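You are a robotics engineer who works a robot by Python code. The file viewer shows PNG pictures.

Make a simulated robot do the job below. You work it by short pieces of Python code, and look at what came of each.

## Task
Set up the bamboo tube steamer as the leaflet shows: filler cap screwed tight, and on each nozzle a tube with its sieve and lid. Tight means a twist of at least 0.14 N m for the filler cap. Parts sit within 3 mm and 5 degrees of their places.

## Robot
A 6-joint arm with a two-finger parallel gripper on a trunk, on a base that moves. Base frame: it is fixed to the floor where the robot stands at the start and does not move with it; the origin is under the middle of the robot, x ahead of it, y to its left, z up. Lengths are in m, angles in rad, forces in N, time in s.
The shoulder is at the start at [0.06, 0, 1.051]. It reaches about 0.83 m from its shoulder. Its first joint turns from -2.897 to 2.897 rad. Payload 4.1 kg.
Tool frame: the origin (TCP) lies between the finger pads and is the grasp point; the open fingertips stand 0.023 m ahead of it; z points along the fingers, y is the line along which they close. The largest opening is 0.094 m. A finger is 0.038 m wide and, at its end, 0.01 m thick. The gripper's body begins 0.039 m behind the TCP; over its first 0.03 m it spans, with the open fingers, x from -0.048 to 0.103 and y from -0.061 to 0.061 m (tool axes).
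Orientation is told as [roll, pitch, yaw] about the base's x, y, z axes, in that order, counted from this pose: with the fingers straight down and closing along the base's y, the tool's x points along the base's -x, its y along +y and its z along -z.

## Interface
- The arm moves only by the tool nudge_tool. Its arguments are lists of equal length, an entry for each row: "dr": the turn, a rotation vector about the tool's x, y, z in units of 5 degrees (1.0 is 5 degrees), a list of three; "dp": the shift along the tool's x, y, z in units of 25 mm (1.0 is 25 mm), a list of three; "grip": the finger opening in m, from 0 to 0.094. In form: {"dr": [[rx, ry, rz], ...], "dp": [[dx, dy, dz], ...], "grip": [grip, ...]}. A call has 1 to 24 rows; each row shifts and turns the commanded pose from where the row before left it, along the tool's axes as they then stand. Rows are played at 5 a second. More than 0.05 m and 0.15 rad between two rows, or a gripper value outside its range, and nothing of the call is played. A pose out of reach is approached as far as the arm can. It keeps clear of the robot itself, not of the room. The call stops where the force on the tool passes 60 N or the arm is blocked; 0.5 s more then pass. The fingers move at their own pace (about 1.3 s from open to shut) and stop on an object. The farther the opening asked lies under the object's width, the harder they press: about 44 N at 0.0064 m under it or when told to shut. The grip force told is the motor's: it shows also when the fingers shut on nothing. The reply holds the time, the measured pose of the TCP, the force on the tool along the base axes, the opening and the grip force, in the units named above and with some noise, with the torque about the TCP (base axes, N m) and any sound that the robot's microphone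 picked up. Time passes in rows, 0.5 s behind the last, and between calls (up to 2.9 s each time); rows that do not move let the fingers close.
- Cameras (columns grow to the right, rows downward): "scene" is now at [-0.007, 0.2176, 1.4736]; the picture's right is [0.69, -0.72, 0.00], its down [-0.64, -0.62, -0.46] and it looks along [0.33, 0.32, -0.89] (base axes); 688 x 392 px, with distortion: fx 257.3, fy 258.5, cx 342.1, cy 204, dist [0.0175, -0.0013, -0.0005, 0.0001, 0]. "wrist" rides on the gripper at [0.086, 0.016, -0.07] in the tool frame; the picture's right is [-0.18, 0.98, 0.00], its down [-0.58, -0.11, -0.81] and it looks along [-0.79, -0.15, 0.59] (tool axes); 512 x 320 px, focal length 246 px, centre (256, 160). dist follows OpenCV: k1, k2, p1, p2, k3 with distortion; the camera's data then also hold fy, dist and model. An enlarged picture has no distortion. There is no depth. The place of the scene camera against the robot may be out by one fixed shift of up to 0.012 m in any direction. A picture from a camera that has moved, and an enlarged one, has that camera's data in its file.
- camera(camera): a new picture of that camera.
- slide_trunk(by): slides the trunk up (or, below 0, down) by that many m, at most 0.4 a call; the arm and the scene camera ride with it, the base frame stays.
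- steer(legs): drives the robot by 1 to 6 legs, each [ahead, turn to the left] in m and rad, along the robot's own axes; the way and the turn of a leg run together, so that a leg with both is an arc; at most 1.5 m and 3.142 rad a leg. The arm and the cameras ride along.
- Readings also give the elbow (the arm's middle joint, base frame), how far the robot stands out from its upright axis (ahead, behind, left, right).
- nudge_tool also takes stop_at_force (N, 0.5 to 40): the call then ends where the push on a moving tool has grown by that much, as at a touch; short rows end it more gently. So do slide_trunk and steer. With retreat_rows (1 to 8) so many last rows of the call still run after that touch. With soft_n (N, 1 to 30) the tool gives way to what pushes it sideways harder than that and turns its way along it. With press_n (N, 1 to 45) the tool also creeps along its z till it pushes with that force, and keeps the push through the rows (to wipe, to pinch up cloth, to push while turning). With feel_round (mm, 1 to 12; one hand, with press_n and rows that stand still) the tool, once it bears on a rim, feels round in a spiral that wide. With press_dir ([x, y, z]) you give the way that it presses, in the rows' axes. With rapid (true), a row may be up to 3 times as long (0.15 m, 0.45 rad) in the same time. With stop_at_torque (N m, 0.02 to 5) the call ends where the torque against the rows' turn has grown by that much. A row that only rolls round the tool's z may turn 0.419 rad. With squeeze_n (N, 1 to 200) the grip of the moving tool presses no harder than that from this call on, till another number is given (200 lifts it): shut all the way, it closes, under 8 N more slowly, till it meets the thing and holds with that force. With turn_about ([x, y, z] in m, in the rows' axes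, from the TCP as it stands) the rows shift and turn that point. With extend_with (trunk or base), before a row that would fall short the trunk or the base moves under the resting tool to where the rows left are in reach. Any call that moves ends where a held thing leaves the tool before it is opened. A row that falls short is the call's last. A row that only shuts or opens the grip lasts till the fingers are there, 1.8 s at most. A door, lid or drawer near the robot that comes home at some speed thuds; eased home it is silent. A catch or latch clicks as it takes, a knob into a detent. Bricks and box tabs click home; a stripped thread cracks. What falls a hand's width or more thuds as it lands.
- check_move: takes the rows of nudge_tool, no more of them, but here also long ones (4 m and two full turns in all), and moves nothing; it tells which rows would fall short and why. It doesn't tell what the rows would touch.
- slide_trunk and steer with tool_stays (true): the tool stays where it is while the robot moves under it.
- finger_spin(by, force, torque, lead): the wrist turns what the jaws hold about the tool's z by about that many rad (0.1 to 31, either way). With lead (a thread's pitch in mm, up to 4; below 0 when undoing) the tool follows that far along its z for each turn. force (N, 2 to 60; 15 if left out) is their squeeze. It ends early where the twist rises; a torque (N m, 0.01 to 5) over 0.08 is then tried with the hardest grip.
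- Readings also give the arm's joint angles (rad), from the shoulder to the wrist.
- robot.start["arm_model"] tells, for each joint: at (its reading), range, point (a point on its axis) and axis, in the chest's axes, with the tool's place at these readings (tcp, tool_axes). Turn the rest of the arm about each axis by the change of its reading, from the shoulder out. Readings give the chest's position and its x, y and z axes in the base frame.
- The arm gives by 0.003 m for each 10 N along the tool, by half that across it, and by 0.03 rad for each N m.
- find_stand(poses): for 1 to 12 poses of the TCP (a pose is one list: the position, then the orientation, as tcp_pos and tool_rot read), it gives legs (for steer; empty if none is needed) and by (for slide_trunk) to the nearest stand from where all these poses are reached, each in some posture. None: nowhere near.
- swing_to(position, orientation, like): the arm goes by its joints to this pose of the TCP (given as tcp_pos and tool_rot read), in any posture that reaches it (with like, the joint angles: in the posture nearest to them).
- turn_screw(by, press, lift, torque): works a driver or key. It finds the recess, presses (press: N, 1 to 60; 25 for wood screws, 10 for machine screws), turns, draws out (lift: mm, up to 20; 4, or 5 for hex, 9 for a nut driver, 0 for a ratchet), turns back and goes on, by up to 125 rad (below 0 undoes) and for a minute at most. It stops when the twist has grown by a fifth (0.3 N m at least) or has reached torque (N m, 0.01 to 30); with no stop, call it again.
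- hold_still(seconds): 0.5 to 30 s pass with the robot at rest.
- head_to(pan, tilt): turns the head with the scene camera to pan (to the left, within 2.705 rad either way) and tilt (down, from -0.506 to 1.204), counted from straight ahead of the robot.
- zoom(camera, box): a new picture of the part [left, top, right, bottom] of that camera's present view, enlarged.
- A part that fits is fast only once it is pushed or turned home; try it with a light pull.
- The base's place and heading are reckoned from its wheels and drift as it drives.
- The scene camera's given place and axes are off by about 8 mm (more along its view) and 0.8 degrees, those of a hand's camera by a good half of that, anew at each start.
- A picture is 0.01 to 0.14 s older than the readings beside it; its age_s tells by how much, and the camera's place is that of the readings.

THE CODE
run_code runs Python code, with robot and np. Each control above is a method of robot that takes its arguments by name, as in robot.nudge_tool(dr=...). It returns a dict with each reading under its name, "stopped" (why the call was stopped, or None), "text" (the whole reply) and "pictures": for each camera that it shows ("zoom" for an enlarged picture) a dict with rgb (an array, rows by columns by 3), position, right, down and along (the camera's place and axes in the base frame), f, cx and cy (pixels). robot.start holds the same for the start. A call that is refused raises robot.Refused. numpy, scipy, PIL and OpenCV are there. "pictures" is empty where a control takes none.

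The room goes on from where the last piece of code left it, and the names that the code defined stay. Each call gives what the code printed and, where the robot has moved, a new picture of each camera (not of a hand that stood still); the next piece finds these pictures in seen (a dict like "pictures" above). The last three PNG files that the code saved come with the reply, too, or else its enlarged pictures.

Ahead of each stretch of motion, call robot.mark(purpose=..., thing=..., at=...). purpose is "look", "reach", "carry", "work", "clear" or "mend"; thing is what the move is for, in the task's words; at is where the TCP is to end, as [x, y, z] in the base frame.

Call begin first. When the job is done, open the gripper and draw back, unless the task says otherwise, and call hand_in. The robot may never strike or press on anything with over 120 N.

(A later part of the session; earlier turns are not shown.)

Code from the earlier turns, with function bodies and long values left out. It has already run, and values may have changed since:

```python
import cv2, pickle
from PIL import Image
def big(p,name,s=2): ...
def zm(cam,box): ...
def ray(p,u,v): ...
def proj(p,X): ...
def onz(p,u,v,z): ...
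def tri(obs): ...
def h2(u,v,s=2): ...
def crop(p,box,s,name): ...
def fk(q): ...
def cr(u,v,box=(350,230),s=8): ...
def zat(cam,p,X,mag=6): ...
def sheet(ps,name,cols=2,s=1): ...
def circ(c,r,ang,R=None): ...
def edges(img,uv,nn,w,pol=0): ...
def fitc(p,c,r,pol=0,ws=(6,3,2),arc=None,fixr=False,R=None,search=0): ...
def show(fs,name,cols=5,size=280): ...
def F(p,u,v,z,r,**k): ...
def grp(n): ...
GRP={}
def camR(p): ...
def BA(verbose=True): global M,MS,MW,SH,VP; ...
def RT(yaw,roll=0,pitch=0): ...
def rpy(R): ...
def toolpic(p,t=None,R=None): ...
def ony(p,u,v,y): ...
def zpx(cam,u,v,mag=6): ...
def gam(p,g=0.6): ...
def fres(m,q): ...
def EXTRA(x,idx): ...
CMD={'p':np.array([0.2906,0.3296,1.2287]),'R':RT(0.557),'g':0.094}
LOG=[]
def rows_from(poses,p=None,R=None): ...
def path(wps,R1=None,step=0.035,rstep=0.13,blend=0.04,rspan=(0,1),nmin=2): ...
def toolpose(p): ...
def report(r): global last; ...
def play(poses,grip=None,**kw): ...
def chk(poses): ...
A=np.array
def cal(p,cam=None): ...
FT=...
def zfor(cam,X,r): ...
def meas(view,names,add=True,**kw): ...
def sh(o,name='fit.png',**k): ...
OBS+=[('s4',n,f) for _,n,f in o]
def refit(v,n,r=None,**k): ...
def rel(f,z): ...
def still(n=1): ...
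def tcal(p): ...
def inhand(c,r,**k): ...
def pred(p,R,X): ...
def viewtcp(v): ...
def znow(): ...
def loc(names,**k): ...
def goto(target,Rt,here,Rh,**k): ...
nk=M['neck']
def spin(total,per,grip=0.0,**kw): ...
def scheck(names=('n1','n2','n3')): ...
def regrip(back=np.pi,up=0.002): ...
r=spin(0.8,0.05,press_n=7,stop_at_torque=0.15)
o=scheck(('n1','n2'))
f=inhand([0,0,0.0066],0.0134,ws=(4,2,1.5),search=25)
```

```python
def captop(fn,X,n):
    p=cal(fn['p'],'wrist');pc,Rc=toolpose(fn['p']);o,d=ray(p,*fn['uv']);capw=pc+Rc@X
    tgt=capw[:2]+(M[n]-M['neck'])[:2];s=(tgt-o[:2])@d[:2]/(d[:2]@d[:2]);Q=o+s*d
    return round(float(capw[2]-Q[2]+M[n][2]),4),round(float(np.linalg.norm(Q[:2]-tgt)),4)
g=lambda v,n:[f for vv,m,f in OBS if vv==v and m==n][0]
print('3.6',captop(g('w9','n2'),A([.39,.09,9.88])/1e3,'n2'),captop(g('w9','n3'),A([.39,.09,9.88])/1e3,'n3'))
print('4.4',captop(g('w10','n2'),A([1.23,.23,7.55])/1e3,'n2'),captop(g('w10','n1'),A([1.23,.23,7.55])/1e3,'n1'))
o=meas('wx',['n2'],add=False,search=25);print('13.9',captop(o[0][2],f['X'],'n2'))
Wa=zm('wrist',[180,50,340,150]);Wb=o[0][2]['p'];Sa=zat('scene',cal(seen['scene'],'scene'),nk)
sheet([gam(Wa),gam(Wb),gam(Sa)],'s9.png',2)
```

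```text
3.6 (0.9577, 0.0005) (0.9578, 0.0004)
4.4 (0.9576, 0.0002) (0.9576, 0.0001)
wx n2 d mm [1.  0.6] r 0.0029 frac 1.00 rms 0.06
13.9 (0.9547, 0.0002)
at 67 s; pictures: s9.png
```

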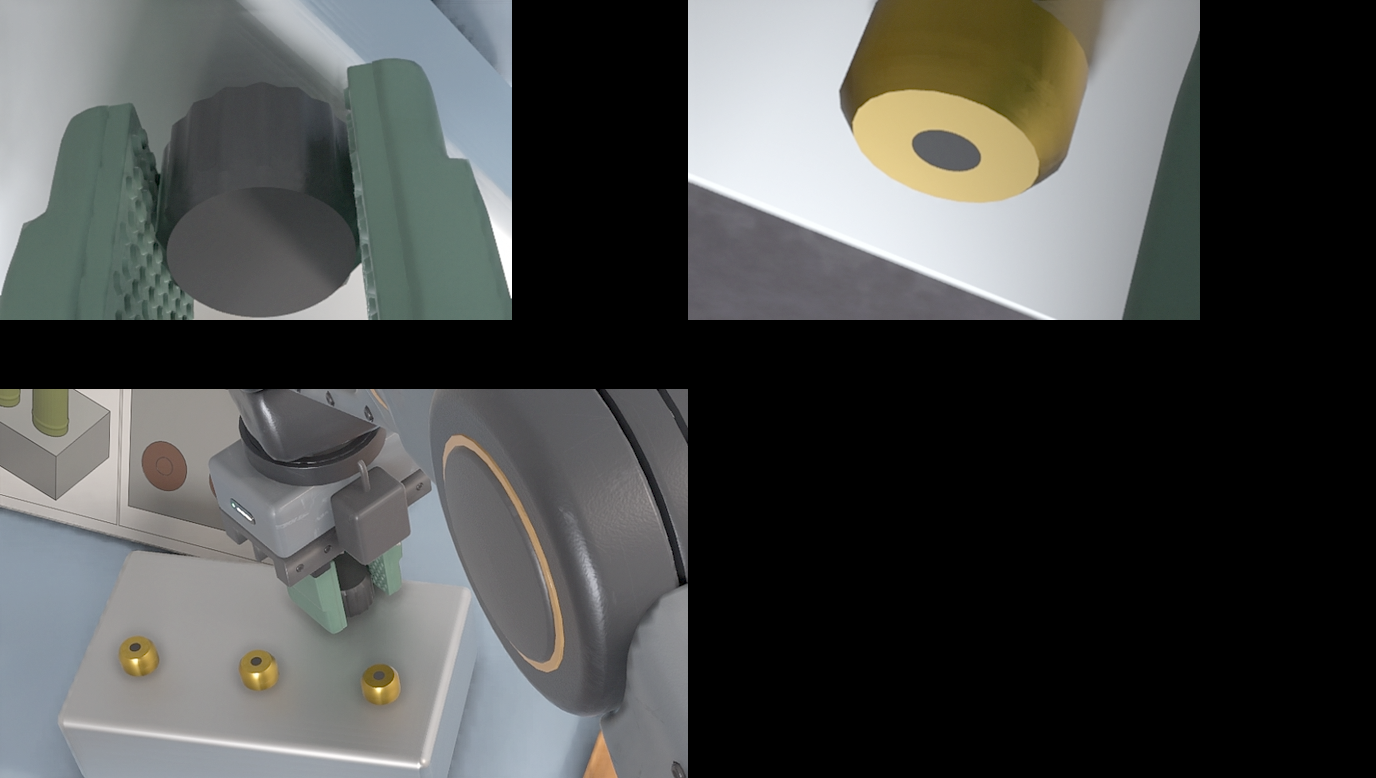

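```python
r=regrip(up=0.004)
f=inhand([0,0,0.0066],0.0134,ws=(4,2,1.5),search=25)
if not r['stopped']:
    r=spin(2.88,0.12,press_n=6,stop_at_torque=0.13)
o=scheck(('n1','n2'));f=inhand([0,0,0.0066],0.0134,ws=(4,2,1.5),search=25)
o+=meas('wx',['n2'],add=False,search=25);print('top',captop(o[-1][2],f['X'],'n2'));sh(o+[('h','cap',f)],cols=4,size=200)
```

```text
t 70.9 stop None | cmd [0.4393 0.5563 0.9614] [0.    0.    1.257] | tcp-cmd mm [0. 0. 0.] cam-cmd [ 1.6  1.  -0.7] rot [-0.005, 0.001, 1.257] [-0.0063  0.0013  1.2571]
   F [0.5, 0.5, 0.6] M [-0.02, 0.01, 0.0] w 0.0285 gf 44.1 q [-0.429, 0.946, 0.0, 1.176, -0.007, 1.018, -0.267] trunk 0.03
    mean force [0.03, -0.03, 0.15]
    joints allow a turn about the tool's z of [3.142, -2.618]
in hand [0.6  0.17 6.77] frac 0.89 rms 0.39
t 76.2 stop None | cmd [0.44   0.5574 0.9598] [ 0.     0.    -1.633] | tcp-cmd mm [0. 0. 0.] cam-cmd [0.2 0.5 0.4] rot [0.002, -0.001, -1.633] [-0.0001 -0.0032 -1.635 ]
   F [-0.1, 0.1, 5.6] M [-0.14, 0.24, 0.02] w 0.0285 gf 44.5 q [-0.428, 0.949, 0.0, 1.175, -0.002, 1.019, 2.618] trunk 0.03
    joints allow a turn about the tool's z of [0.349, -5.585]
  scene shift n1 [ 0.03 -0.01] frac 1.00
  scene shift n2 [-0.04 -0.03] frac 1.00
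in hand [0.61 0.19 6.73] frac 0.92 rms 0.26
wx n2 d mm [0.2 0.9] r 0.0030 frac 1.00 rms 0.06
top (0.9538, 0.0003)
at 76 s; pictures: scene, wrist, fit.png
```

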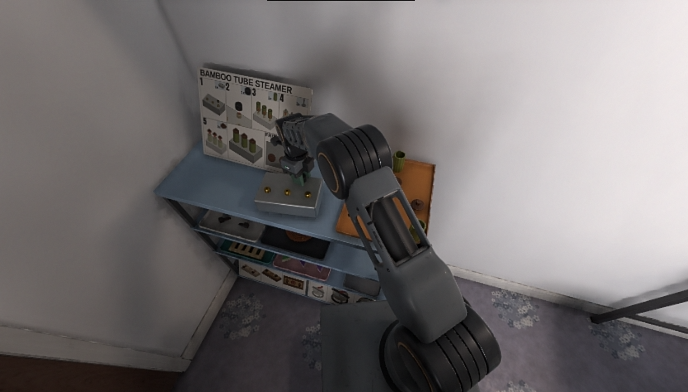

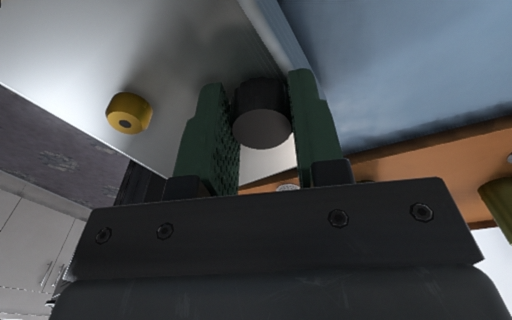

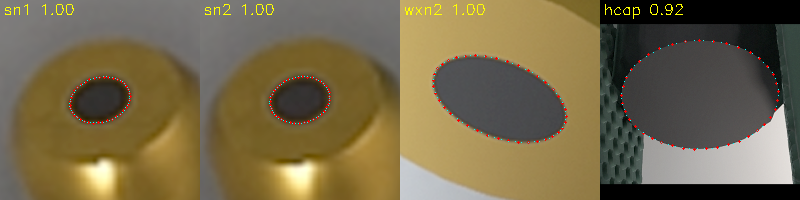

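```python
def oncyl(p,u,v,c,rad):
    o,d=ray(p,u,v);q=o[:2]-A(c)[:2];a=d[:2]@d[:2];b=2*q@d[:2];cc=q@q-rad*rad;return o+d*(-b-np.sqrt(b*b-4*a*cc))/(2*a)
print('cap bottom in tool',oncyl(tcal(Wa),262,83,[0.001,0.0002],0.0148),'top 0.0067')
w10=g('w10','n2')['p'];big(w10,'n.png')
r=regrip(up=0.0032)
if not r['stopped']:
    r=spin(2.88,0.12,press_n=6,stop_at_torque=0.13)
o=scheck(('n1','n2'));f=inhand([0,0,0.0066],0.0134,ws=(4,2,1.5),search=25)
sh(o+[('h','cap',f)],cols=4,size=200)
```

```text
cap bottom in tool [0.0155 0.0031 0.027 ] top 0.0067
t 79.8 stop None | cmd [0.44   0.5574 0.9594] [0.    0.    1.515] | tcp-cmd mm [0. 0. 0.] cam-cmd [ 0.3 -0.2  0.4] rot [-0.001, 0.003, 1.515] [-0.001   0.0029  1.5146]
   F [-0.5, 0.1, -0.8] M [-0.02, -0.01, 0.01] w 0.0285 gf 44.4 q [-0.428, 0.949, 0.0, 1.176, -0.003, 1.016, -0.529] trunk 0.029
    mean force [0.01, -0.19, 0.3]
    joints allow a turn about the tool's z of [3.491, -2.443]
t 83.6 stop stopped in row 16: the torque grew by the amount asked; the commanded pose is now the measured one | cmd [0.44   0.5567 0.959 ] [ 0.     0.    -0.273] | tcp-cmd mm [0. 0. 0.] cam-cmd [ 0.4  2.1 -0.2] rot [-0.002, -0.003, -0.273] [-0.0038 -0.0026 -0.2728]
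   F [0.4, -0.2, 0.2] M [-0.01, 0.03, -0.18] w 0.0285 gf 43.8 q [-0.429, 0.951, 0.0, 1.173, -0.003, 1.019, 1.26] trunk 0.03
    joints allow a turn about the tool's z of [1.745, -4.189]
    stopped in row 16 the torque grew by the amount asked; the commanded pose is now the measured one
  scene shift n1 [ 0.11 -0.  ] frac 1.00
  scene shift n2 [ 0.03 -0.07] frac 1.00
in hand [0.14 0.17 6.31] frac 0.89 rms 0.39
at 84 s; pictures: scene, wrist, n.png, fit.png
```

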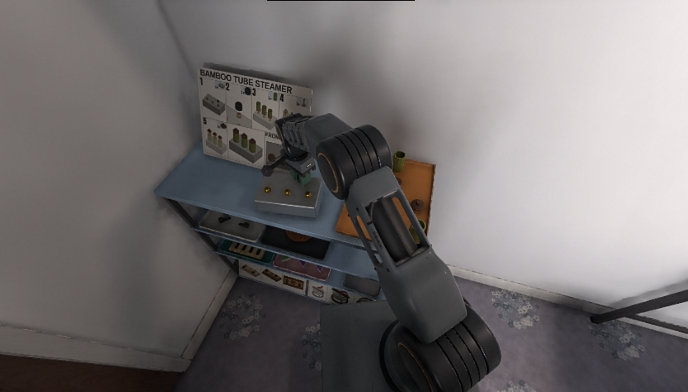

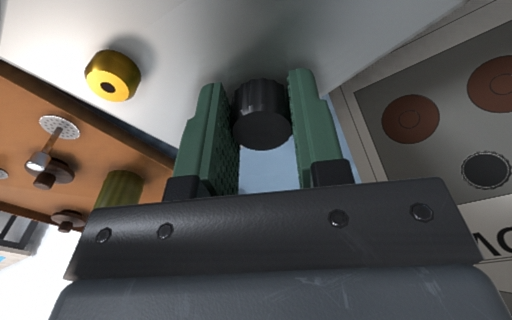

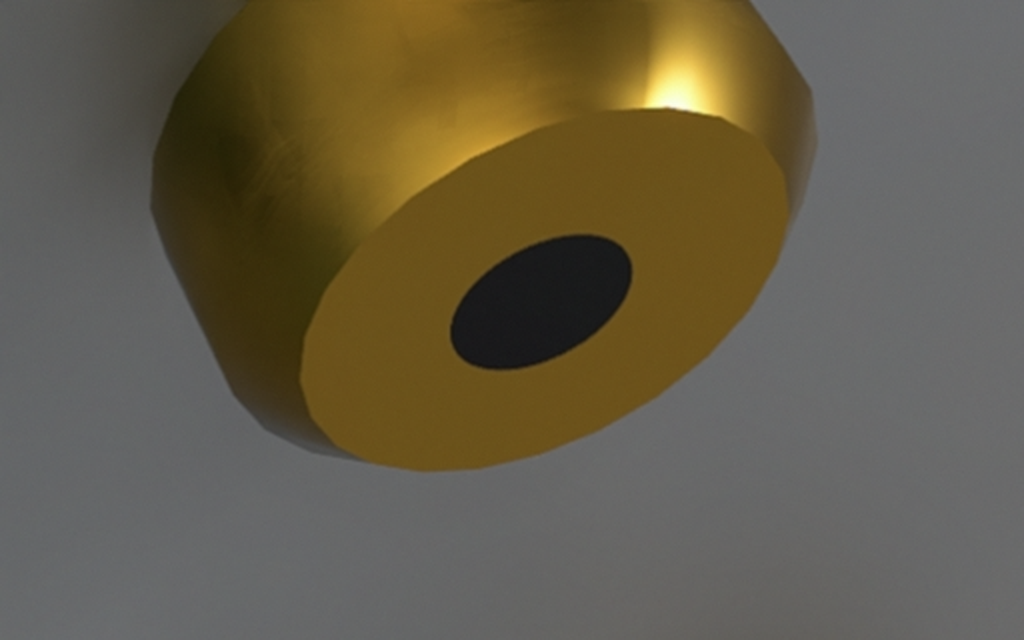

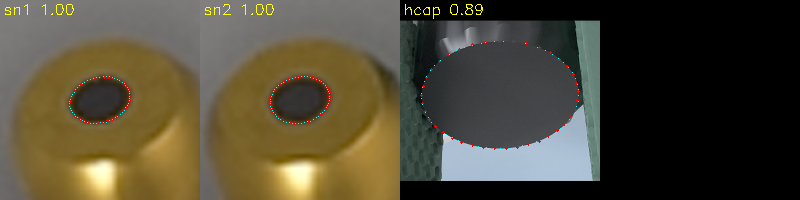

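```python
print(last['text'])
def tight(a,**k):
    r=robot.nudge_tool(dr=[[0,0,a/2/np.radians(5)]]*2+[[0,0,0]],dp=[[0,0,0]]*3,grip=[0]*3,**k)
    CMD['p']=A(r['tcp_pos']);CMD['R']=RT(r['tool_rot'][2]);report(r);return r
for a in (0.025,0.015,0.015,0.015):
    r=tight(a,press_n=6)
    if r['moment'][2]>0.2 or r['stopped']: break
o=scheck(('n1','n2'));sh(o,cols=4,size=200)
```

```text
time_s: 83.6
tcp_pos: [0.44, 0.5567, 0.959]
tool_rot: [-0.002, -0.003, -0.273]
contact_force: [0.4, -0.2, 0.2]
moment: [-0.01, 0.03, -0.18]
gripper_width: 0.0285
gripper_force: 43.8
joint angles: [-0.429, 0.951, 0.0, 1.173, -0.003, 1.019, 1.26]
elbow: [0.2699, 0.3015, 1.2849]
joints allow a turn about the tool's z of: [1.745, -4.189]
trunk travel left (down, up): [-0.56, 0.03]
robot x, y, heading: [0.0706, 0.0432, 0.557]
stands out: [0.642, 0.261, 0.345, 0.268]
chest position: [0.0678, 0.0419, 1.13]
chest axes: [[0.8494, 0.5278, 0.0], [-0.5278, 0.8494, -0.0001], [-0.0001, 0.0001, 1.0]]
head pan, tilt: [-0.099, 0.949]
stopped in row 16: the torque grew by the amount asked; the commanded pose is now the measured one
t 84.5 stop None | cmd [0.44   0.5567 0.959 ] [ 0.     0.    -0.285] | tcp-cmd mm [0. 0. 0.] cam-cmd [0.7 2.6 0.8] rot [-0.003, -0.002, -0.285] [-0.0031 -0.0027 -0.2841]
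   F [-0.4, -2.3, 6.5] M [-0.04, 0.08, 0.19] w 0.0285 gf 44.6 q [-0.429, 0.953, 0.0, 1.169, -0.003, 1.021, 1.271] trunk 0.03
    joints allow a turn about the tool's z of [1.745, -4.189]
t 85.3 stop None | cmd [0.44   0.5567 0.959 ] [ 0.     0.    -0.298] | tcp-cmd mm [0. 0. 0.] cam-cmd [-0.2  2.2  0.4] rot [-0.003, -0.004, -0.298] [-0.0021 -0.0013 -0.3002]
   F [-0.1, -0.9, 6.3] M [-0.07, 0.06, 0.17] w 0.0285 gf 44.2 q [-0.429, 0.953, 0.0, 1.171, -0.003, 1.019, 1.286] trunk 0.03
    joints allow a turn about the tool's z of [1.571, -4.189]
t 86.1 stop None | cmd [0.44   0.5567 0.959 ] [ 0.     0.    -0.313] | tcp-cmd mm [0. 0. 0.] cam-cmd [-0.8  0.7  0.9] rot [-0.002, -0.005, -0.313] [-0.002  -0.0033 -0.3153]
   F [-0.2, -0.7, 5.0] M [-0.08, 0.05, 0.18] w 0.0285 gf 43.5 q [-0.429, 0.953, 0.0, 1.171, -0.003, 1.019, 1.302] trunk 0.03
    joints allow a turn about the tool's z of [1.571, -4.189]
t 86.9 stop None | cmd [0.44   0.5567 0.959 ] [ 0.     0.    -0.329] | tcp-cmd mm [0. 0. 0.] cam-cmd [ 0.4  1.5 -0. ] rot [-0.004, -0.003, -0.329] [-0.0033 -0.0028 -0.3271]
   F [-0.1, -1.2, 5.2] M [-0.09, 0.09, 0.22] w 0.0285 gf 44.3 q [-0.429, 0.953, 0.0, 1.171, -0.003, 1.019, 1.316] trunk 0.03
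    joints allow a turn about the tool's z of [1.571, -4.189]
  scene shift n1 [0.08 0.05] frac 1.00
  scene shift n2 [-0.    0.03] frac 1.00
at 87 s; pictures: scene, wrist, fit.png
```

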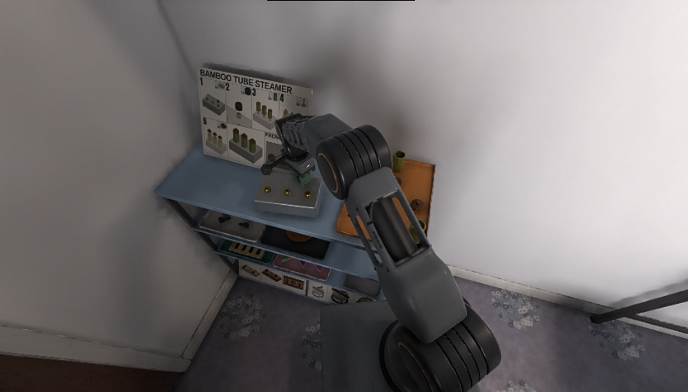

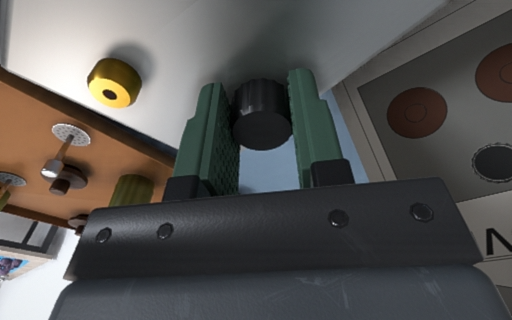

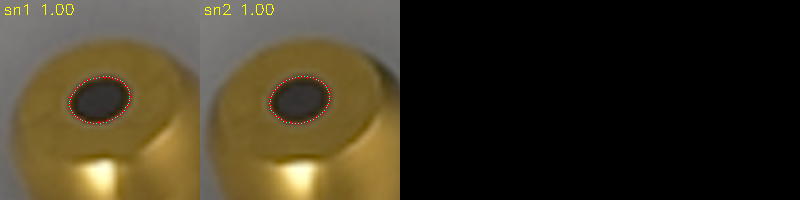

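```python
BA(False)
def sync(dz=0):
    _,_,t,c,R,_,_=LOG[-1];CMD['p']=(t+c)/2+[0,0,dz];CMD['R']=RT(rpy(R)[2])
sync(-0.002);CMD['R']=RT(-0.334);CMD['p'][:2]=M['neck'][:2]
robot.mark(purpose='clear',thing='filler cap',at=[nk[0],nk[1],1.01])
r=play(still(1)+path([[CMD['p'][0],CMD['p'][1],1.0]],step=0.02),0.044)
M['cap2']=A([*M['neck'][:2],0.953]);GRP['cap2']='capon'
o=meas('w11',['cap2','n3'],search=25)
tb=M['inB'];YAW=0.32
robot.mark(purpose='reach',thing='tube',at=[tb[0],tb[1],0.946])
r=play(path([[0.455,0.52,1.025],[tb[0]-0.004,tb[1]+0.012,1.015],[tb[0],tb[1],0.985]],RT(YAW),step=0.035),0.056)
o+=meas('w12',['inB'],search=25);sh(o);BA()
```

```text
t 88.7 stop None | cmd [0.4405 0.5575 1.    ] [ 0.     0.    -0.334] | tcp-cmd mm [ 0.2 -1.5 -2.5] cam-cmd [ 0.4  0.2 -1.6] rot [-0.004, -0.005, -0.335] [-0.0027 -0.0026 -0.3374]
   F [-0.5, 0.7, -0.5] M [0.02, 0.03, -0.02] w 0.0448 gf 0.0 q [-0.428, 0.892, 0.0, 1.161, -0.003, 1.091, 1.323] trunk 0.029
    joints allow a turn about the tool's z of [1.571, -4.189]
w11 cap2 d mm [-0.5  0.4] r 0.0135 frac 0.80 rms 0.24
w11 n3 d mm [-0.4  0.4] r 0.0030 frac 1.00 rms 0.06
t 91.2 stop None | cmd [0.5195 0.3425 0.985 ] [0.   0.   0.32] | tcp-cmd mm [-2.1  1.2 -1.1] cam-cmd [-0.7  1.5 -1.1] rot [-0.001, 0.001, 0.318] [0.001  0.0007 0.3179]
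   F [0.5, 0.4, -0.3] M [0.01, -0.03, -0.01] w 0.0564 gf 0.1 q [-0.037, 0.62, 0.0, 1.7, 0.0, 0.822, 0.274] trunk 0.029
    joints allow a turn about the tool's z of [2.618, -3.142]
w12 inB d mm [0.2 0.3] r 0.0169 frac 0.54 rms 0.39
w [-0.0025  0.0028  0.0028  0.0053 -0.0014  0.0025] +- [0.0004 0.0007 0.0008 0.0016 0.0017 0.0013]
s [ 0.0018 -0.0017 -0.0087 -0.0024 -0.0102 -0.0058] +- [0.0023 0.0035 0.0047 0.0021 0.0021 0.0017]
sh [ 0.0009 -0.0005  0.0044] +- [0.0023 0.0023 0.0053]
odo [-0.0004 -0.0007 -0.005 ] +- [0.0012 0.0013 0.0015]
s0 [ 0.      0.      0.0004  0.0003 -0.0001 -0.0001]
s2 [ 0.      0.0001 -0.0002 -0.0002  0.0001  0.0002]
s4 [-0.     -0.0001 -0.0001  0.      0.0002  0.    ]
w0 [-0.     -0.     -0.0003  0.      0.0003 -0.    ]
w10 [ 0.0004  0.0003 -0.0002 -0.     -0.0001 -0.0002]
w11 [ 0.0003 -0.0001  0.0001 -0.     -0.      0.    ]
w12 [-0.0002 -0.0002 -0.     -0.      0.     -0.    ]
w2 [-0.0009  0.0002 -0.0002  0.      0.0001 -0.    ]
w3 [ 0.0004 -0.0004 -0.0004 -0.0004  0.0001  0.0001]
w5 [ 0.      0.001   0.0003  0.0001 -0.      0.0001]
w6 [ 0.     -0.0002  0.0002 -0.     -0.     -0.    ]
w7 [ 0.0004 -0.0006  0.0003  0.0002  0.      0.0001]
w8 [-0.0009 -0.0001  0.0001 -0.      0.0002  0.    ]
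w9 [ 0.0003  0.0002 -0.0001 -0.0001 -0.0001 -0.0001]
cap [0.7139 0.2122 0.8944] r 0.0134 +- [0.0015 0.0007 0.0015]
cap1 [0.6523 0.2086 0.8944] r 0.0134 +- [0.0012 0.0006 0.0015]
cap2 [0.4393 0.5584 0.9547] r 0.0133 +- [0.5079 0.2756 0.8107]
discA [0.6772 0.3767 0.8768] r 0.0151 +- [0.0012 0.0006 0.0013]
discB [0.43   0.3638 0.8768] r 0.0151 +- [0.0007 0.0005 0.0013]
discC [0.4383 0.2216 0.8768] r 0.0151 +- [0.0008 0.0006 0.0013]
inA [0.6839 0.3072 0.9441] r 0.0170 +- [0.0013 0.0006 0.0013]
inB [0.5197 0.3426 0.9441] r 0.0170 +- [0.0009 0.0005 0.0013]
inC [0.4387 0.1646 0.9441] r 0.0170 +- [0.0008 0.0007 0.0013]
lidA [0.6119 0.2866 0.8868] r 0.0217 +- [0.0011 0.0005 0.0014]
lidB [0.4629 0.2979 0.8868] r 0.0217 +- [0.0008 0.0005 0.0014]
lidC [0.5514 0.1884 0.8868] r 0.0217 +- [0.001  0.0006 0.0014]
n1 [0.3533 0.633  0.9446] r 0.0030 +- [0.0006 0.0006 0.001 ]
n2 [0.3742 0.5704 0.9446] r 0.0030 +- [0.0005 0.0005 0.001 ]
n3 [0.395  0.5079 0.9446] r 0.0030 +- [0.0005 0.0004 0.001 ]
neck [0.4405 0.5576 0.9455] r 0.0075 +- [0.0005 0.0005 0.0011]
rms [0.2258 0.2277 0.4592]
at 91 s; pictures: scene, wrist, fit.png
```

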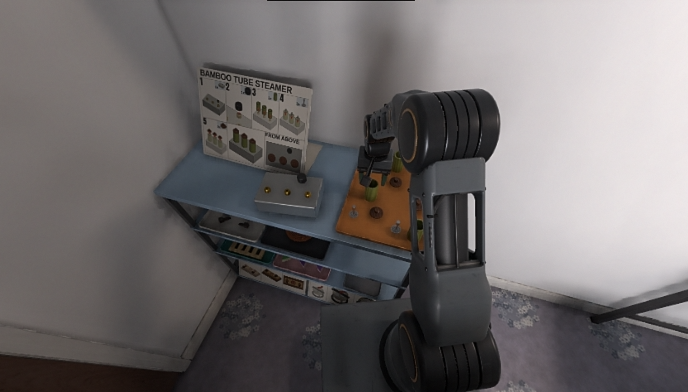

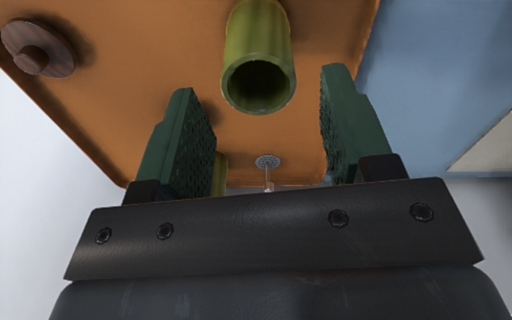

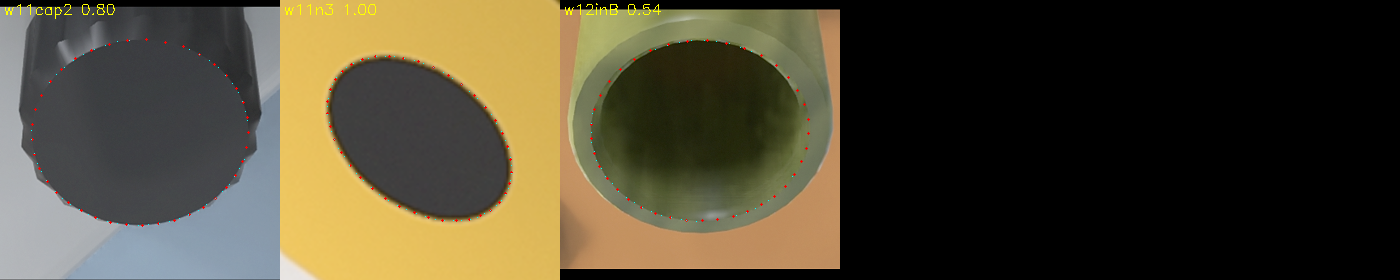

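```python
OBS[:]=[o_ for o_ in OBS if o_[1]!='cap2'];BA(False);M['cap2']=A([*M['neck'][:2],0.9530])
FT['out']=(0.0205,dict(arc=(-105,105),ws=(6,3,2),search=25))
for k in 'ABC': M['out'+k]=M['in'+k].copy()
p,R,o=loc(['outB']);print(o[0][2]['r'])
tb=M['outB']
r=goto([tb[0],tb[1],0.9455],CMD['R'],p,CMD['R'],grip=0.054,step=0.015)
f0=inhand([0,0,0.0015],0.0205,arc=(-100,100),ws=(6,3,2),search=25)
sh(o+[('h','pre',f0)],size=350,cols=3)
```

```text
wx outB d mm [-0.1  0.3] r 0.0200 frac 0.90 rms 0.29
   tcp from outB [0.5185 0.3435 0.9845]
0.019962862789243523
t 92.2 stop None | cmd [0.5197 0.3426 0.9455] [0.   0.   0.32] | tcp-cmd mm [-1.1 -0.4 -0.5] cam-cmd [-0.2  0.3 -0. ] rot [-0.001, 0.001, 0.318] [-0.0013  0.0003  0.3165]
   F [0.2, 0.4, 0.3] M [0.0, 0.01, 0.03] w 0.0532 gf 0.0 q [-0.035, 0.698, 0.0, 1.703, 0.0, 0.742, 0.274] trunk 0.029
    joints allow a turn about the tool's z of [2.618, -3.142]
in hand [-0.76 -0.77  2.11] frac 0.67 rms 0.38
at 92 s; pictures: scene, wrist, fit.png
```

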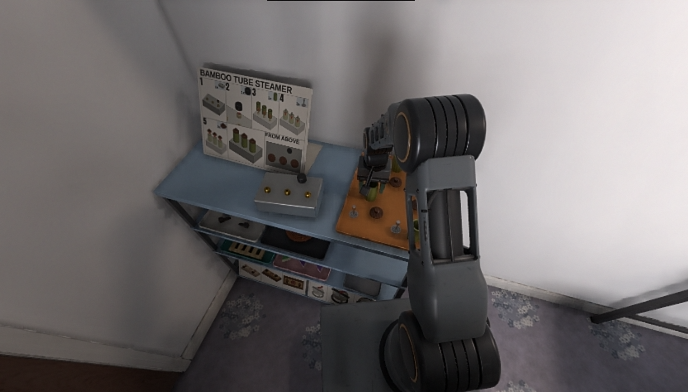

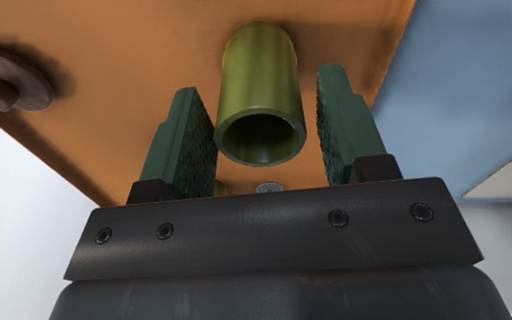

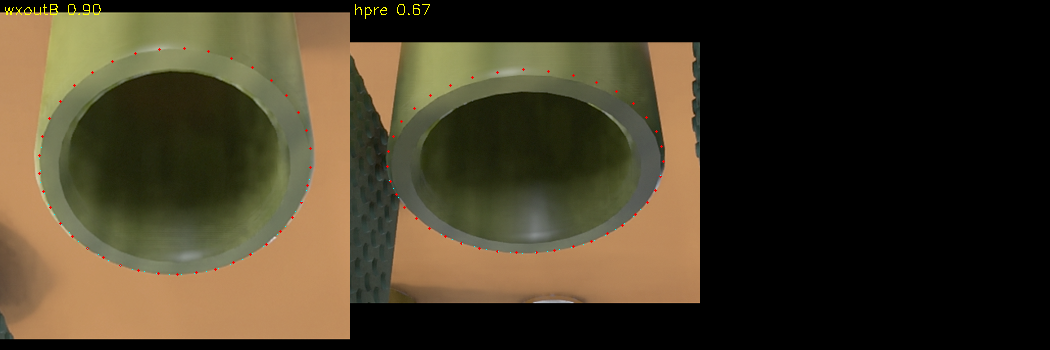

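```python
FT['out']=(0.0199,dict(ws=(5,3,2),search=25))
r=play(still(1),0.0,squeeze_n=25)
fo=inhand([0,0,0.001],0.0199,ws=(5,3,2),search=25);fi=inhand(fo['X'],0.0170,ws=(2,2),search=0)
TB0=zm('wrist',[130,5,400,174]);big(TB0,'tb.png')
sh([('h','out',fo),('h','in',fi)],size=400,cols=2)
```

```text
t 93.7 stop None | cmd [0.5197 0.3426 0.9455] [0.   0.   0.32] | tcp-cmd mm [-1.6 -0.9 -0.2] cam-cmd [-1.4  1.4 -0.4] rot [-0.003, 0.001, 0.318] [-0.0019  0.0015  0.3172]
   F [-0.3, 0.0, -0.5] M [-0.01, 0.01, -0.01] w 0.0398 gf 25.6 q [-0.037, 0.696, 0.0, 1.705, -0.002, 0.74, 0.276] trunk 0.029
    mean force [-0.03, 0.15, 0.14]
    joints allow a turn about the tool's z of [2.618, -3.142]
in hand [-0.93  0.08  1.53] frac 0.89 rms 0.27
in hand [-0.53  0.12  1.16] frac 0.88 rms 0.33
at 94 s; pictures: scene, wrist, tb.png, fit.png
```

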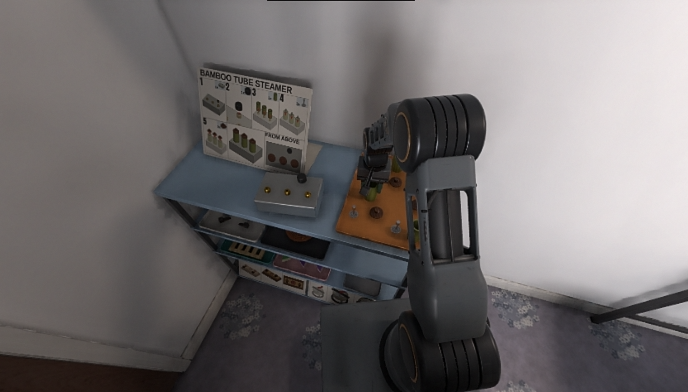

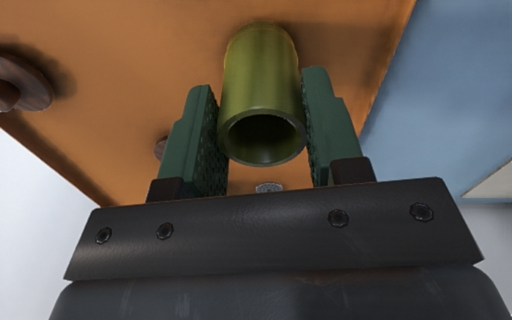

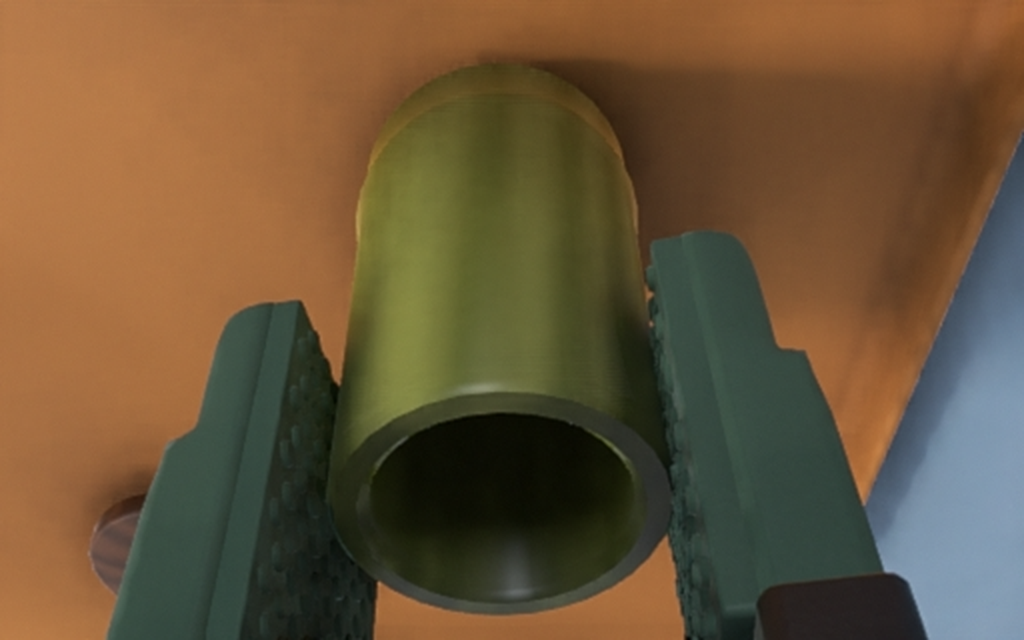

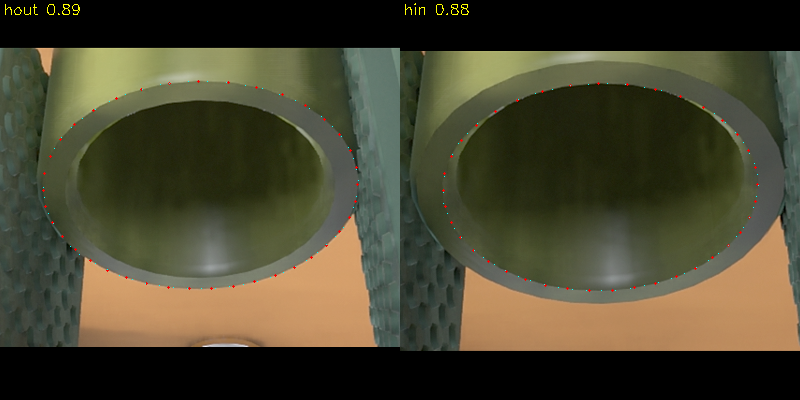

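```python
HT=(fo['X']+fi['X'])/2
print('bottom',oncyl(tcal(TB0),497/2,63/2,HT,0.0204))
def tube_state():
    fo=inhand([0,0,0.001],0.0199,ws=(5,3,2),search=25);fi=inhand(fo['X'],0.0170,ws=(2,2),search=0)
    X=(fo['X']*fo['frac']**4+fi['X']*fi['frac']**4)/(fo['frac']**4+fi['frac']**4)
    z=tcal(zm('wrist',[210,5,310,67]));fb=fitc(z,X+[0,0,TL],0.0204,arc=(135,225),fixr=True,ws=(8,3,2))
    print('bottom',np.round(fb['c']*1e3,2),round(fb['frac'],2));return X,fb['c'],[('h','out',fo),('h','in',fi),('h','bot',fb)]
TL=oncyl(tcal(TB0),497/2,63/2,HT,0.0204)[2]-HT[2];print(TL)
n1=M['n1'];tgt=n1-RT(YAW)@A([HT[0],HT[1],0])
robot.mark(purpose='carry',thing='tube',at=[tgt[0],tgt[1],1.002])
r=play(path([[CMD['p'][0],CMD['p'][1],1.055],[tgt[0],tgt[1],1.06],[tgt[0],tgt[1],1.021]],RT(YAW),step=0.035,blend=0.05))
p,R,o=loc(['n2'],search=25);X,B,h=tube_state();print('bottom err mm',(p+R@B-n1)*1e3)
sh(o+h,cols=4)
S9=zat('scene',cal(seen['scene'],'scene'),n1+[0,0,0.02]);big(S9,'s9.png',1)
```

```text
bottom [0.0193 0.0039 0.0712]
0.06990553158473853
t 97.2 stop None | cmd [0.3526 0.6327 1.021 ] [0.   0.   0.32] | tcp-cmd mm [ 0.8 -0.5 -2.1] cam-cmd [ 1.3  0.3 -0.9] rot [-0.003, 0.001, 0.318] [-0.0008  0.0032  0.3178]
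   F [0.0, -1.3, -0.5] M [-0.05, -0.03, -0.03] w 0.0397 gf 25.4 q [-0.616, 0.965, 0.0, 0.958, 0.0, 1.22, 0.855] trunk 0.029
    joints allow a turn about the tool's z of [2.094, -3.84]
wx n2 d mm [-0.1  0.5] r 0.0030 frac 1.00 rms 0.06
   tcp from n2 [0.354  0.6325 1.0203]
in hand [-0.91  0.08  1.46] frac 0.88 rms 0.29
in hand [-0.56  0.14  1.16] frac 0.88 rms 0.33
bottom [-0.72  0.23 71.22] 0.87
bottom err mm [ 1.0756 -0.1972  4.4619]
at 97 s; pictures: scene, wrist, fit.png, s9.png
```

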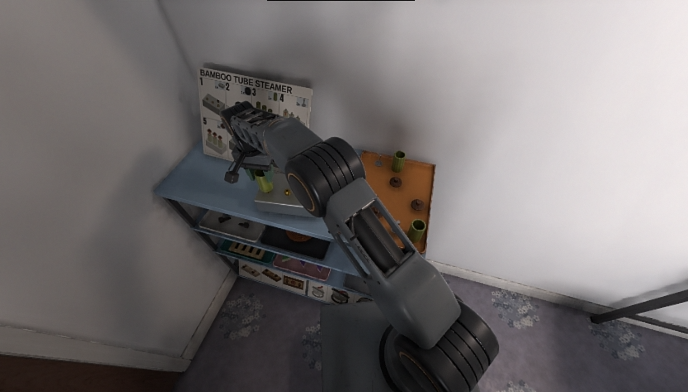

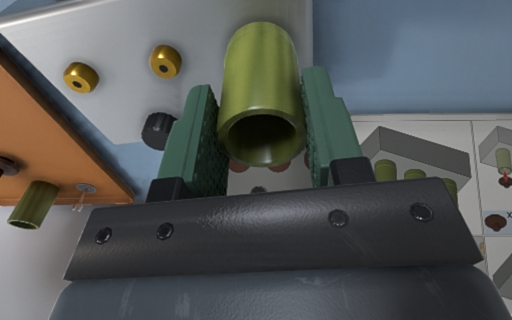

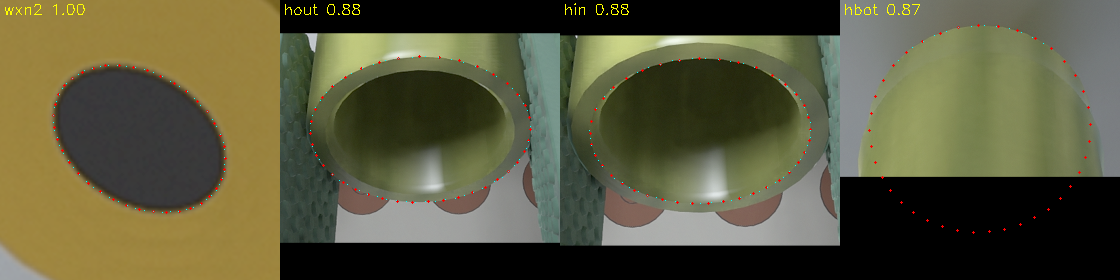

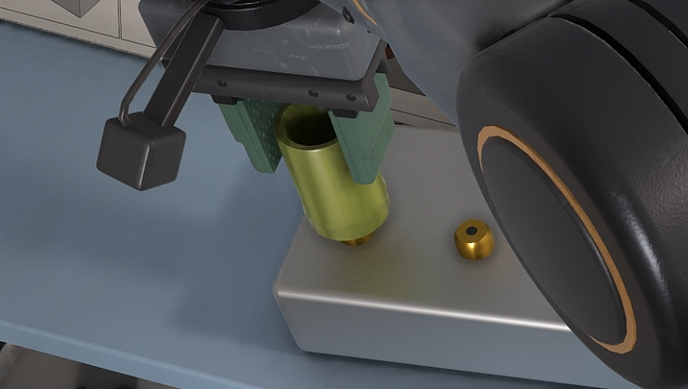

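```python
def lower(p,err,zend,f=6,dz=0.003):
    CMD['p']=p.copy();q=p-A([err[0],err[1],0])
    return play([(A([q[0],q[1],z]),CMD['R']) for z in np.arange(p[2]-0.002,zend-1e-6,-dz)],stop_at_force=f)
r=lower(p,(p+R@B-n1)*0.9,0.996)
p,R,o=loc(['n2'],search=25);X,B,h=tube_state();print('bottom err mm',(p+R@B-n1)*1e3)
sh(o+h,cols=4)
S9=zat('scene',cal(seen['scene'],'scene'),n1+[0,0,0.02]);N2=zat('wrist',cal(last['pictures']['wrist'],'wrist'),M['n2']-[0,0,0.006]);sheet([S9,N2],'s9.png')
```

```text
t 99.5 stop stopped in row 8: the force on the tool changed by as much as was asked; the commanded pose now lies on the row's line, as far along as the tool got | cmd [0.3521 0.6326 1.0022] [-0.001  0.     0.318] | tcp-cmd mm [0. 0. 0.] cam-cmd [1.8 0.8 1.3] rot [-0.001, 0.0, 0.318] [-0.0008  0.0014  0.3164]
   F [-0.4, 0.2, 0.6] M [0.04, 0.02, 0.01] w 0.0394 gf 25.7 q [-0.618, 0.984, 0.0, 0.97, 0.0, 1.187, 0.855] trunk 0.029
    joints allow a turn about the tool's z of [2.094, -3.84]
    stopped in row 8 the force on the tool changed by as much as was asked; the commanded pose now lies on the row's line, as far along as the tool got
wx n2 d mm [0.2 0.6] r 0.0030 frac 1.00 rms 0.06
   tcp from n2 [0.3544 0.6324 1.0025]
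in hand [-0.98  0.08  1.5 ] frac 0.89 rms 0.33
in hand [-0.63  0.14  1.2 ] frac 0.83 rms 0.37
bottom [-0.58 -0.03 71.28] 0.6
bottom err mm [  1.5966  -0.562  -13.3332]
Traceback (most recent call last):
  File "code52", line 8, in <module>
    S9=zat('scene',cal(seen['scene'],'scene'),n1+[0,0,0.02]);N2=zat('wrist',cal(last['pictures']['wrist'],'wrist'),M['n2']-[0,0,0.006]);sheet([S9,N2],'s9.png')
                                                                                ~~~~~~~~~~~~~~~~^^^^^^^^^
KeyError: 'wrist'
at 99 s; pictures: scene, wrist, fit.png
```

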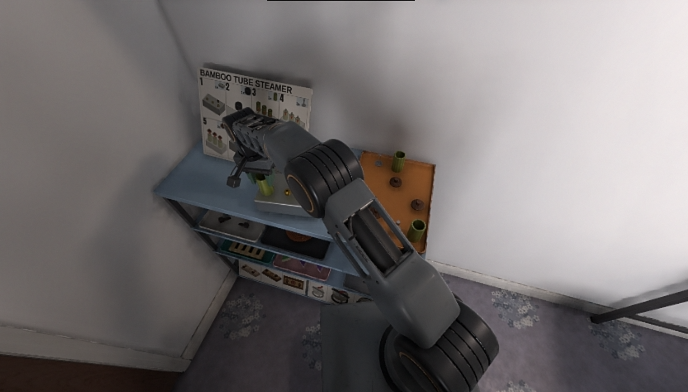

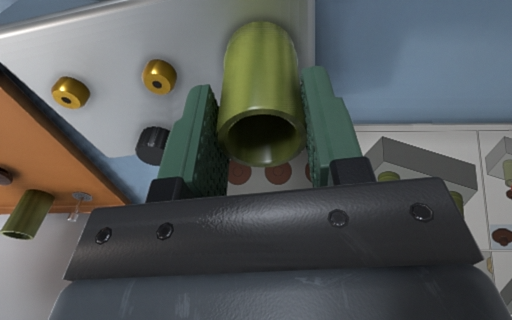

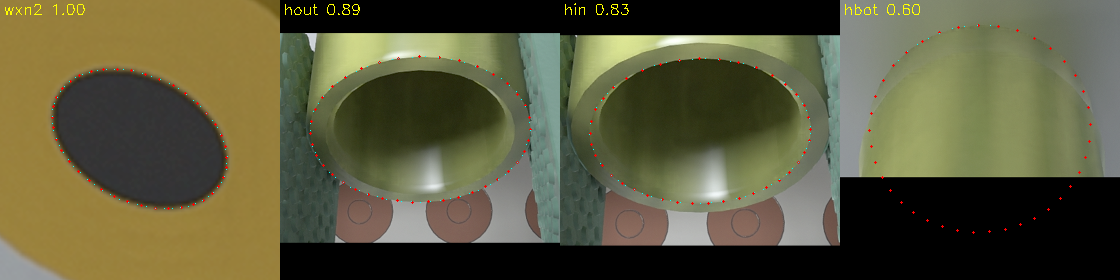

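```python
def loc3(names,**k):
    o=meas('wx',names,add=False,**k);z=znow();Am=np.zeros((3,3));b=np.zeros(3);Am[2,2]=(0.0002/0.0008)**2;b[2]=Am[2,2]*z
    for _,n,f in o:
        if f['frac']<0.55: continue
        c=cal(f['p'],'wrist');pc,Rc=toolpose(f['p']);oo,d=ray(c,*f['uv']);Mx=np.eye(3)-np.outer(d,d);Am+=Mx;b+=Mx@(M[n]-(oo-pc))
    p=np.linalg.solve(Am,b);print('   tcp',p,'z read %.4f'%z);return p,LOG[-1][4],o
p,R,o=loc3(['n2','n3'],search=25);print('bottom err mm',(p+R@B-n1)*1e3)
S9=zat('scene',cal(seen['scene'],'scene'),n1+[0,0,0.02]);N2=zat('wrist',cal(seen['wrist'],'wrist'),M['n2']-[0,0,0.006])
def sfix(z):
    q=dict(z);o_,R_=VP['s4'];q['position']=o_;q['right'],q['down'],q['along']=R_.T;return q
def draw(p,cs,s=2):
    im=cv2.resize(p['rgb'],None,fx=s,fy=s,interpolation=cv2.INTER_CUBIC)
    for c,r_ in cs:
        for q in proj(p,circ(c,r_,np.linspace(0,6.283,48))): cv2.circle(im,(int(q[0]*s),int(q[1]*s)),1,(255,0,0),-1)
    return im
Image.fromarray(draw(sfix(S9),[([n1[0],n1[1],0.9312],0.0204),([n1[0],n1[1],1.0012],0.0199),(M['n2'],0.003)])).save('s9.png')
c=cal(N2);c2=onz(cal(o[0][2]['p']),*o[0][2]['uv'],M['n2'][2])
Image.fromarray(draw(c,[(c2,0.008),(c2-[0,0,0.0135],0.010)])).save('n.png')
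```

```text
wx n2 d mm [0.2 0.6] r 0.0030 frac 1.00 rms 0.06
wx n3 d mm [-0.   0.8] r 0.0030 frac 1.00 rms 0.06
   tcp [0.354  0.6325 1.0032] z read 1.0025
bottom err mm [  1.1637  -0.3975 -12.6351]
at 99 s; pictures: s9.png, n.png
```

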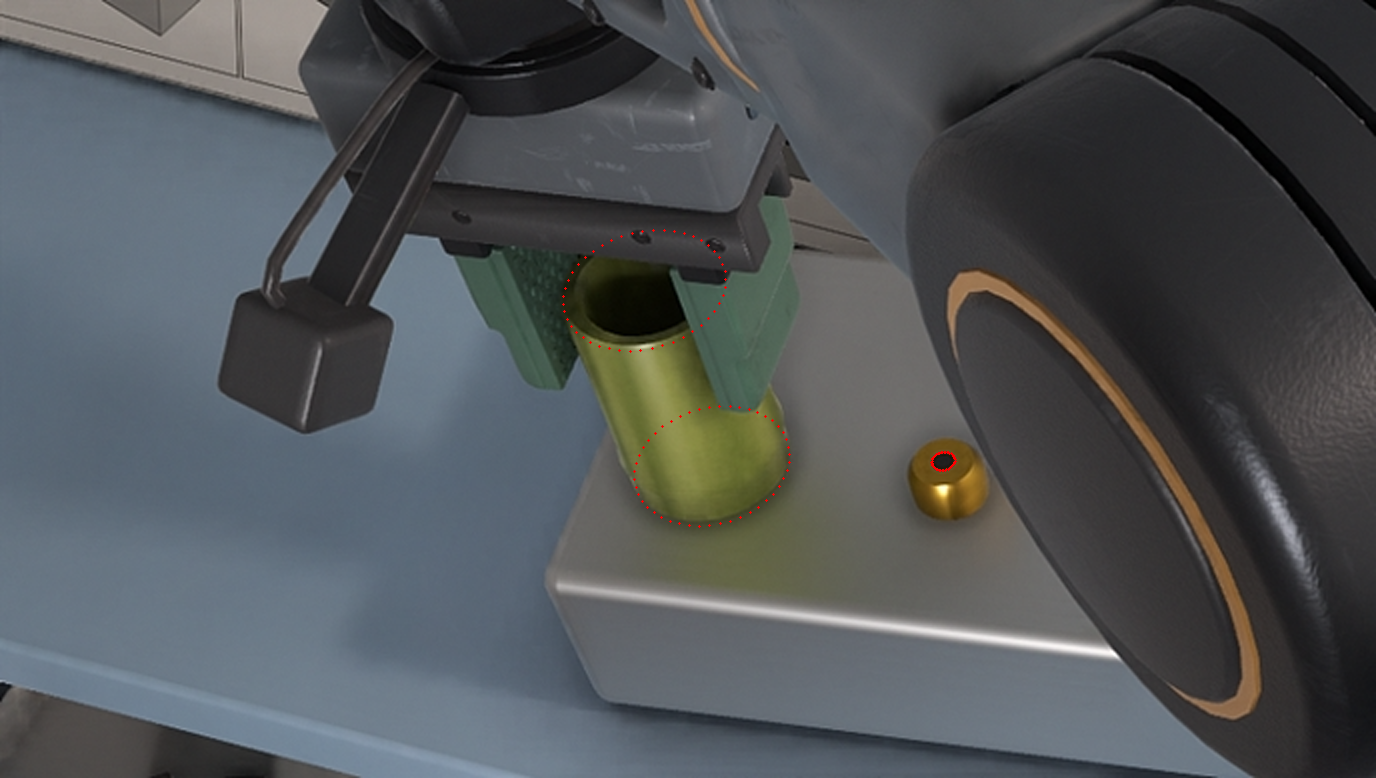

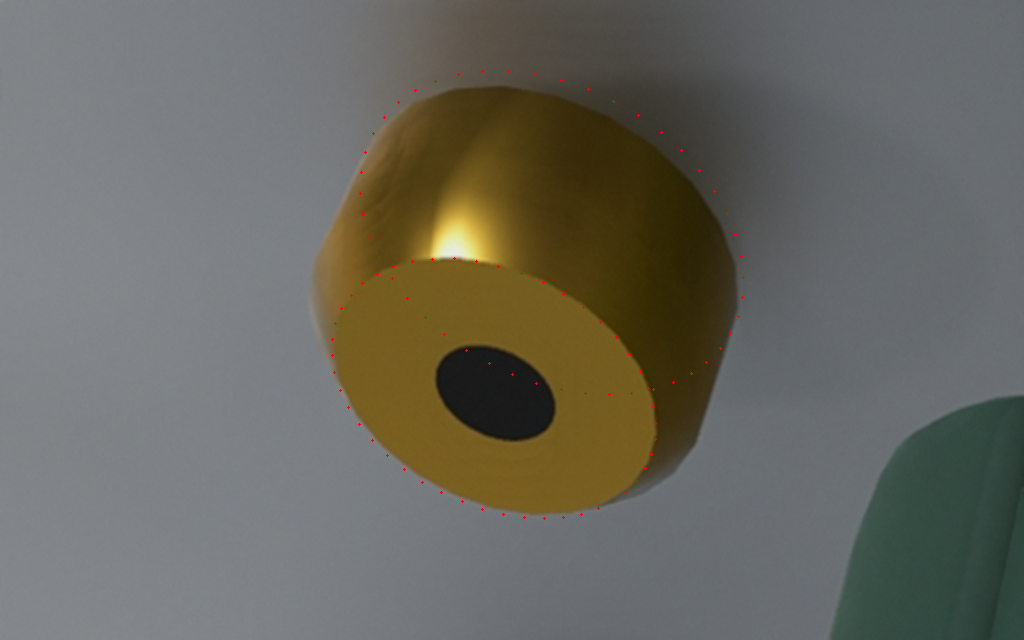

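```python
CMD['p']=p-[0.0008,0,0.0005];CMD['R']=RT(YAW)
robot.mark(purpose='clear',thing='tube',at=[p[0],p[1],1.045])
r=play(still(1)+path([[CMD['p'][0],CMD['p'][1],1.045]],step=0.02),0.052)
for i in '123': M['out'+i]=A([*M['n'+i][:2],1.0021]);M['in'+i]=M['out'+i].copy()
p,R,o=loc3(['n2','n3'],search=25);o1=meas('wx',['out1'],add=False);print('tube 1 off mm',(p+rel(o1[0][2],1.0021-p[2])-M['out1'])*1e3)
o2=meas('s',['inA','inC'],add=False)
ta=M['outA']
robot.mark(purpose='reach',thing='tube',at=[ta[0],ta[1],0.946])
CMD['p']=(CMD['p']+p)/2
r=play(path([[0.42,0.53,1.055],[ta[0]-0.012,ta[1]+0.008,1.02],[ta[0],ta[1],0.985]],RT(YAW),step=0.04,blend=0.06),0.056)
p,R,o=loc(['outA']);sh(o1+o2+o)
```

```text
t 101.3 stop None | cmd [0.3532 0.6325 1.045 ] [0.   0.   0.32] | tcp-cmd mm [ 0.3 -0.   0. ] cam-cmd [-0.   1.   1.4] rot [-0.001, 0.0, 0.318] [-0.0005 -0.0001  0.3175]
   F [-0.4, -0.7, 0.3] M [-0.01, -0.03, 0.03] w 0.0514 gf 0.0 q [-0.616, 0.939, 0.0, 0.927, 0.0, 1.276, 0.855] trunk 0.029
    joints allow a turn about the tool's z of [2.094, -3.84]
wx n2 d mm [-0.6  0.5] r 0.0030 frac 1.00 rms 0.06
wx n3 d mm [-0.7  0.4] r 0.0030 frac 1.00 rms 0.06
   tcp [0.3543 0.6328 1.0457] z read 1.0454
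wx out1 d mm [0.3 0.4] r 0.0200 frac 0.89 rms 0.27
tube 1 off mm [ 0.931  -0.4467  0.    ]
s inA d mm [ 0.5 -0.1] r 0.0167 frac 0.85 rms 0.24
s inC d mm [0.4 0.1] r 0.0166 frac 0.97 rms 0.24
t 104.7 stop None | cmd [0.6839 0.3072 0.985 ] [0.   0.   0.32] | tcp-cmd mm [-0.4 -4.6  1.7] cam-cmd [-1.  -2.6  1. ] rot [-0.001, 0.001, 0.318] [-0.0011  0.0018  0.3178]
   F [0.3, -0.6, -0.8] M [0.01, 0.01, 0.0] w 0.0555 gf 0.0 q [0.169, 1.023, 0.0, 0.949, 0.0, 1.169, 0.07] trunk 0.029
    joints allow a turn about the tool's z of [2.793, -2.967]
wx outA d mm [-0.3 -0.2] r 0.0197 frac 0.94 rms 0.30
   tcp from outA [0.6834 0.3049 0.9857]
at 105 s; pictures: scene, wrist, fit.png
```

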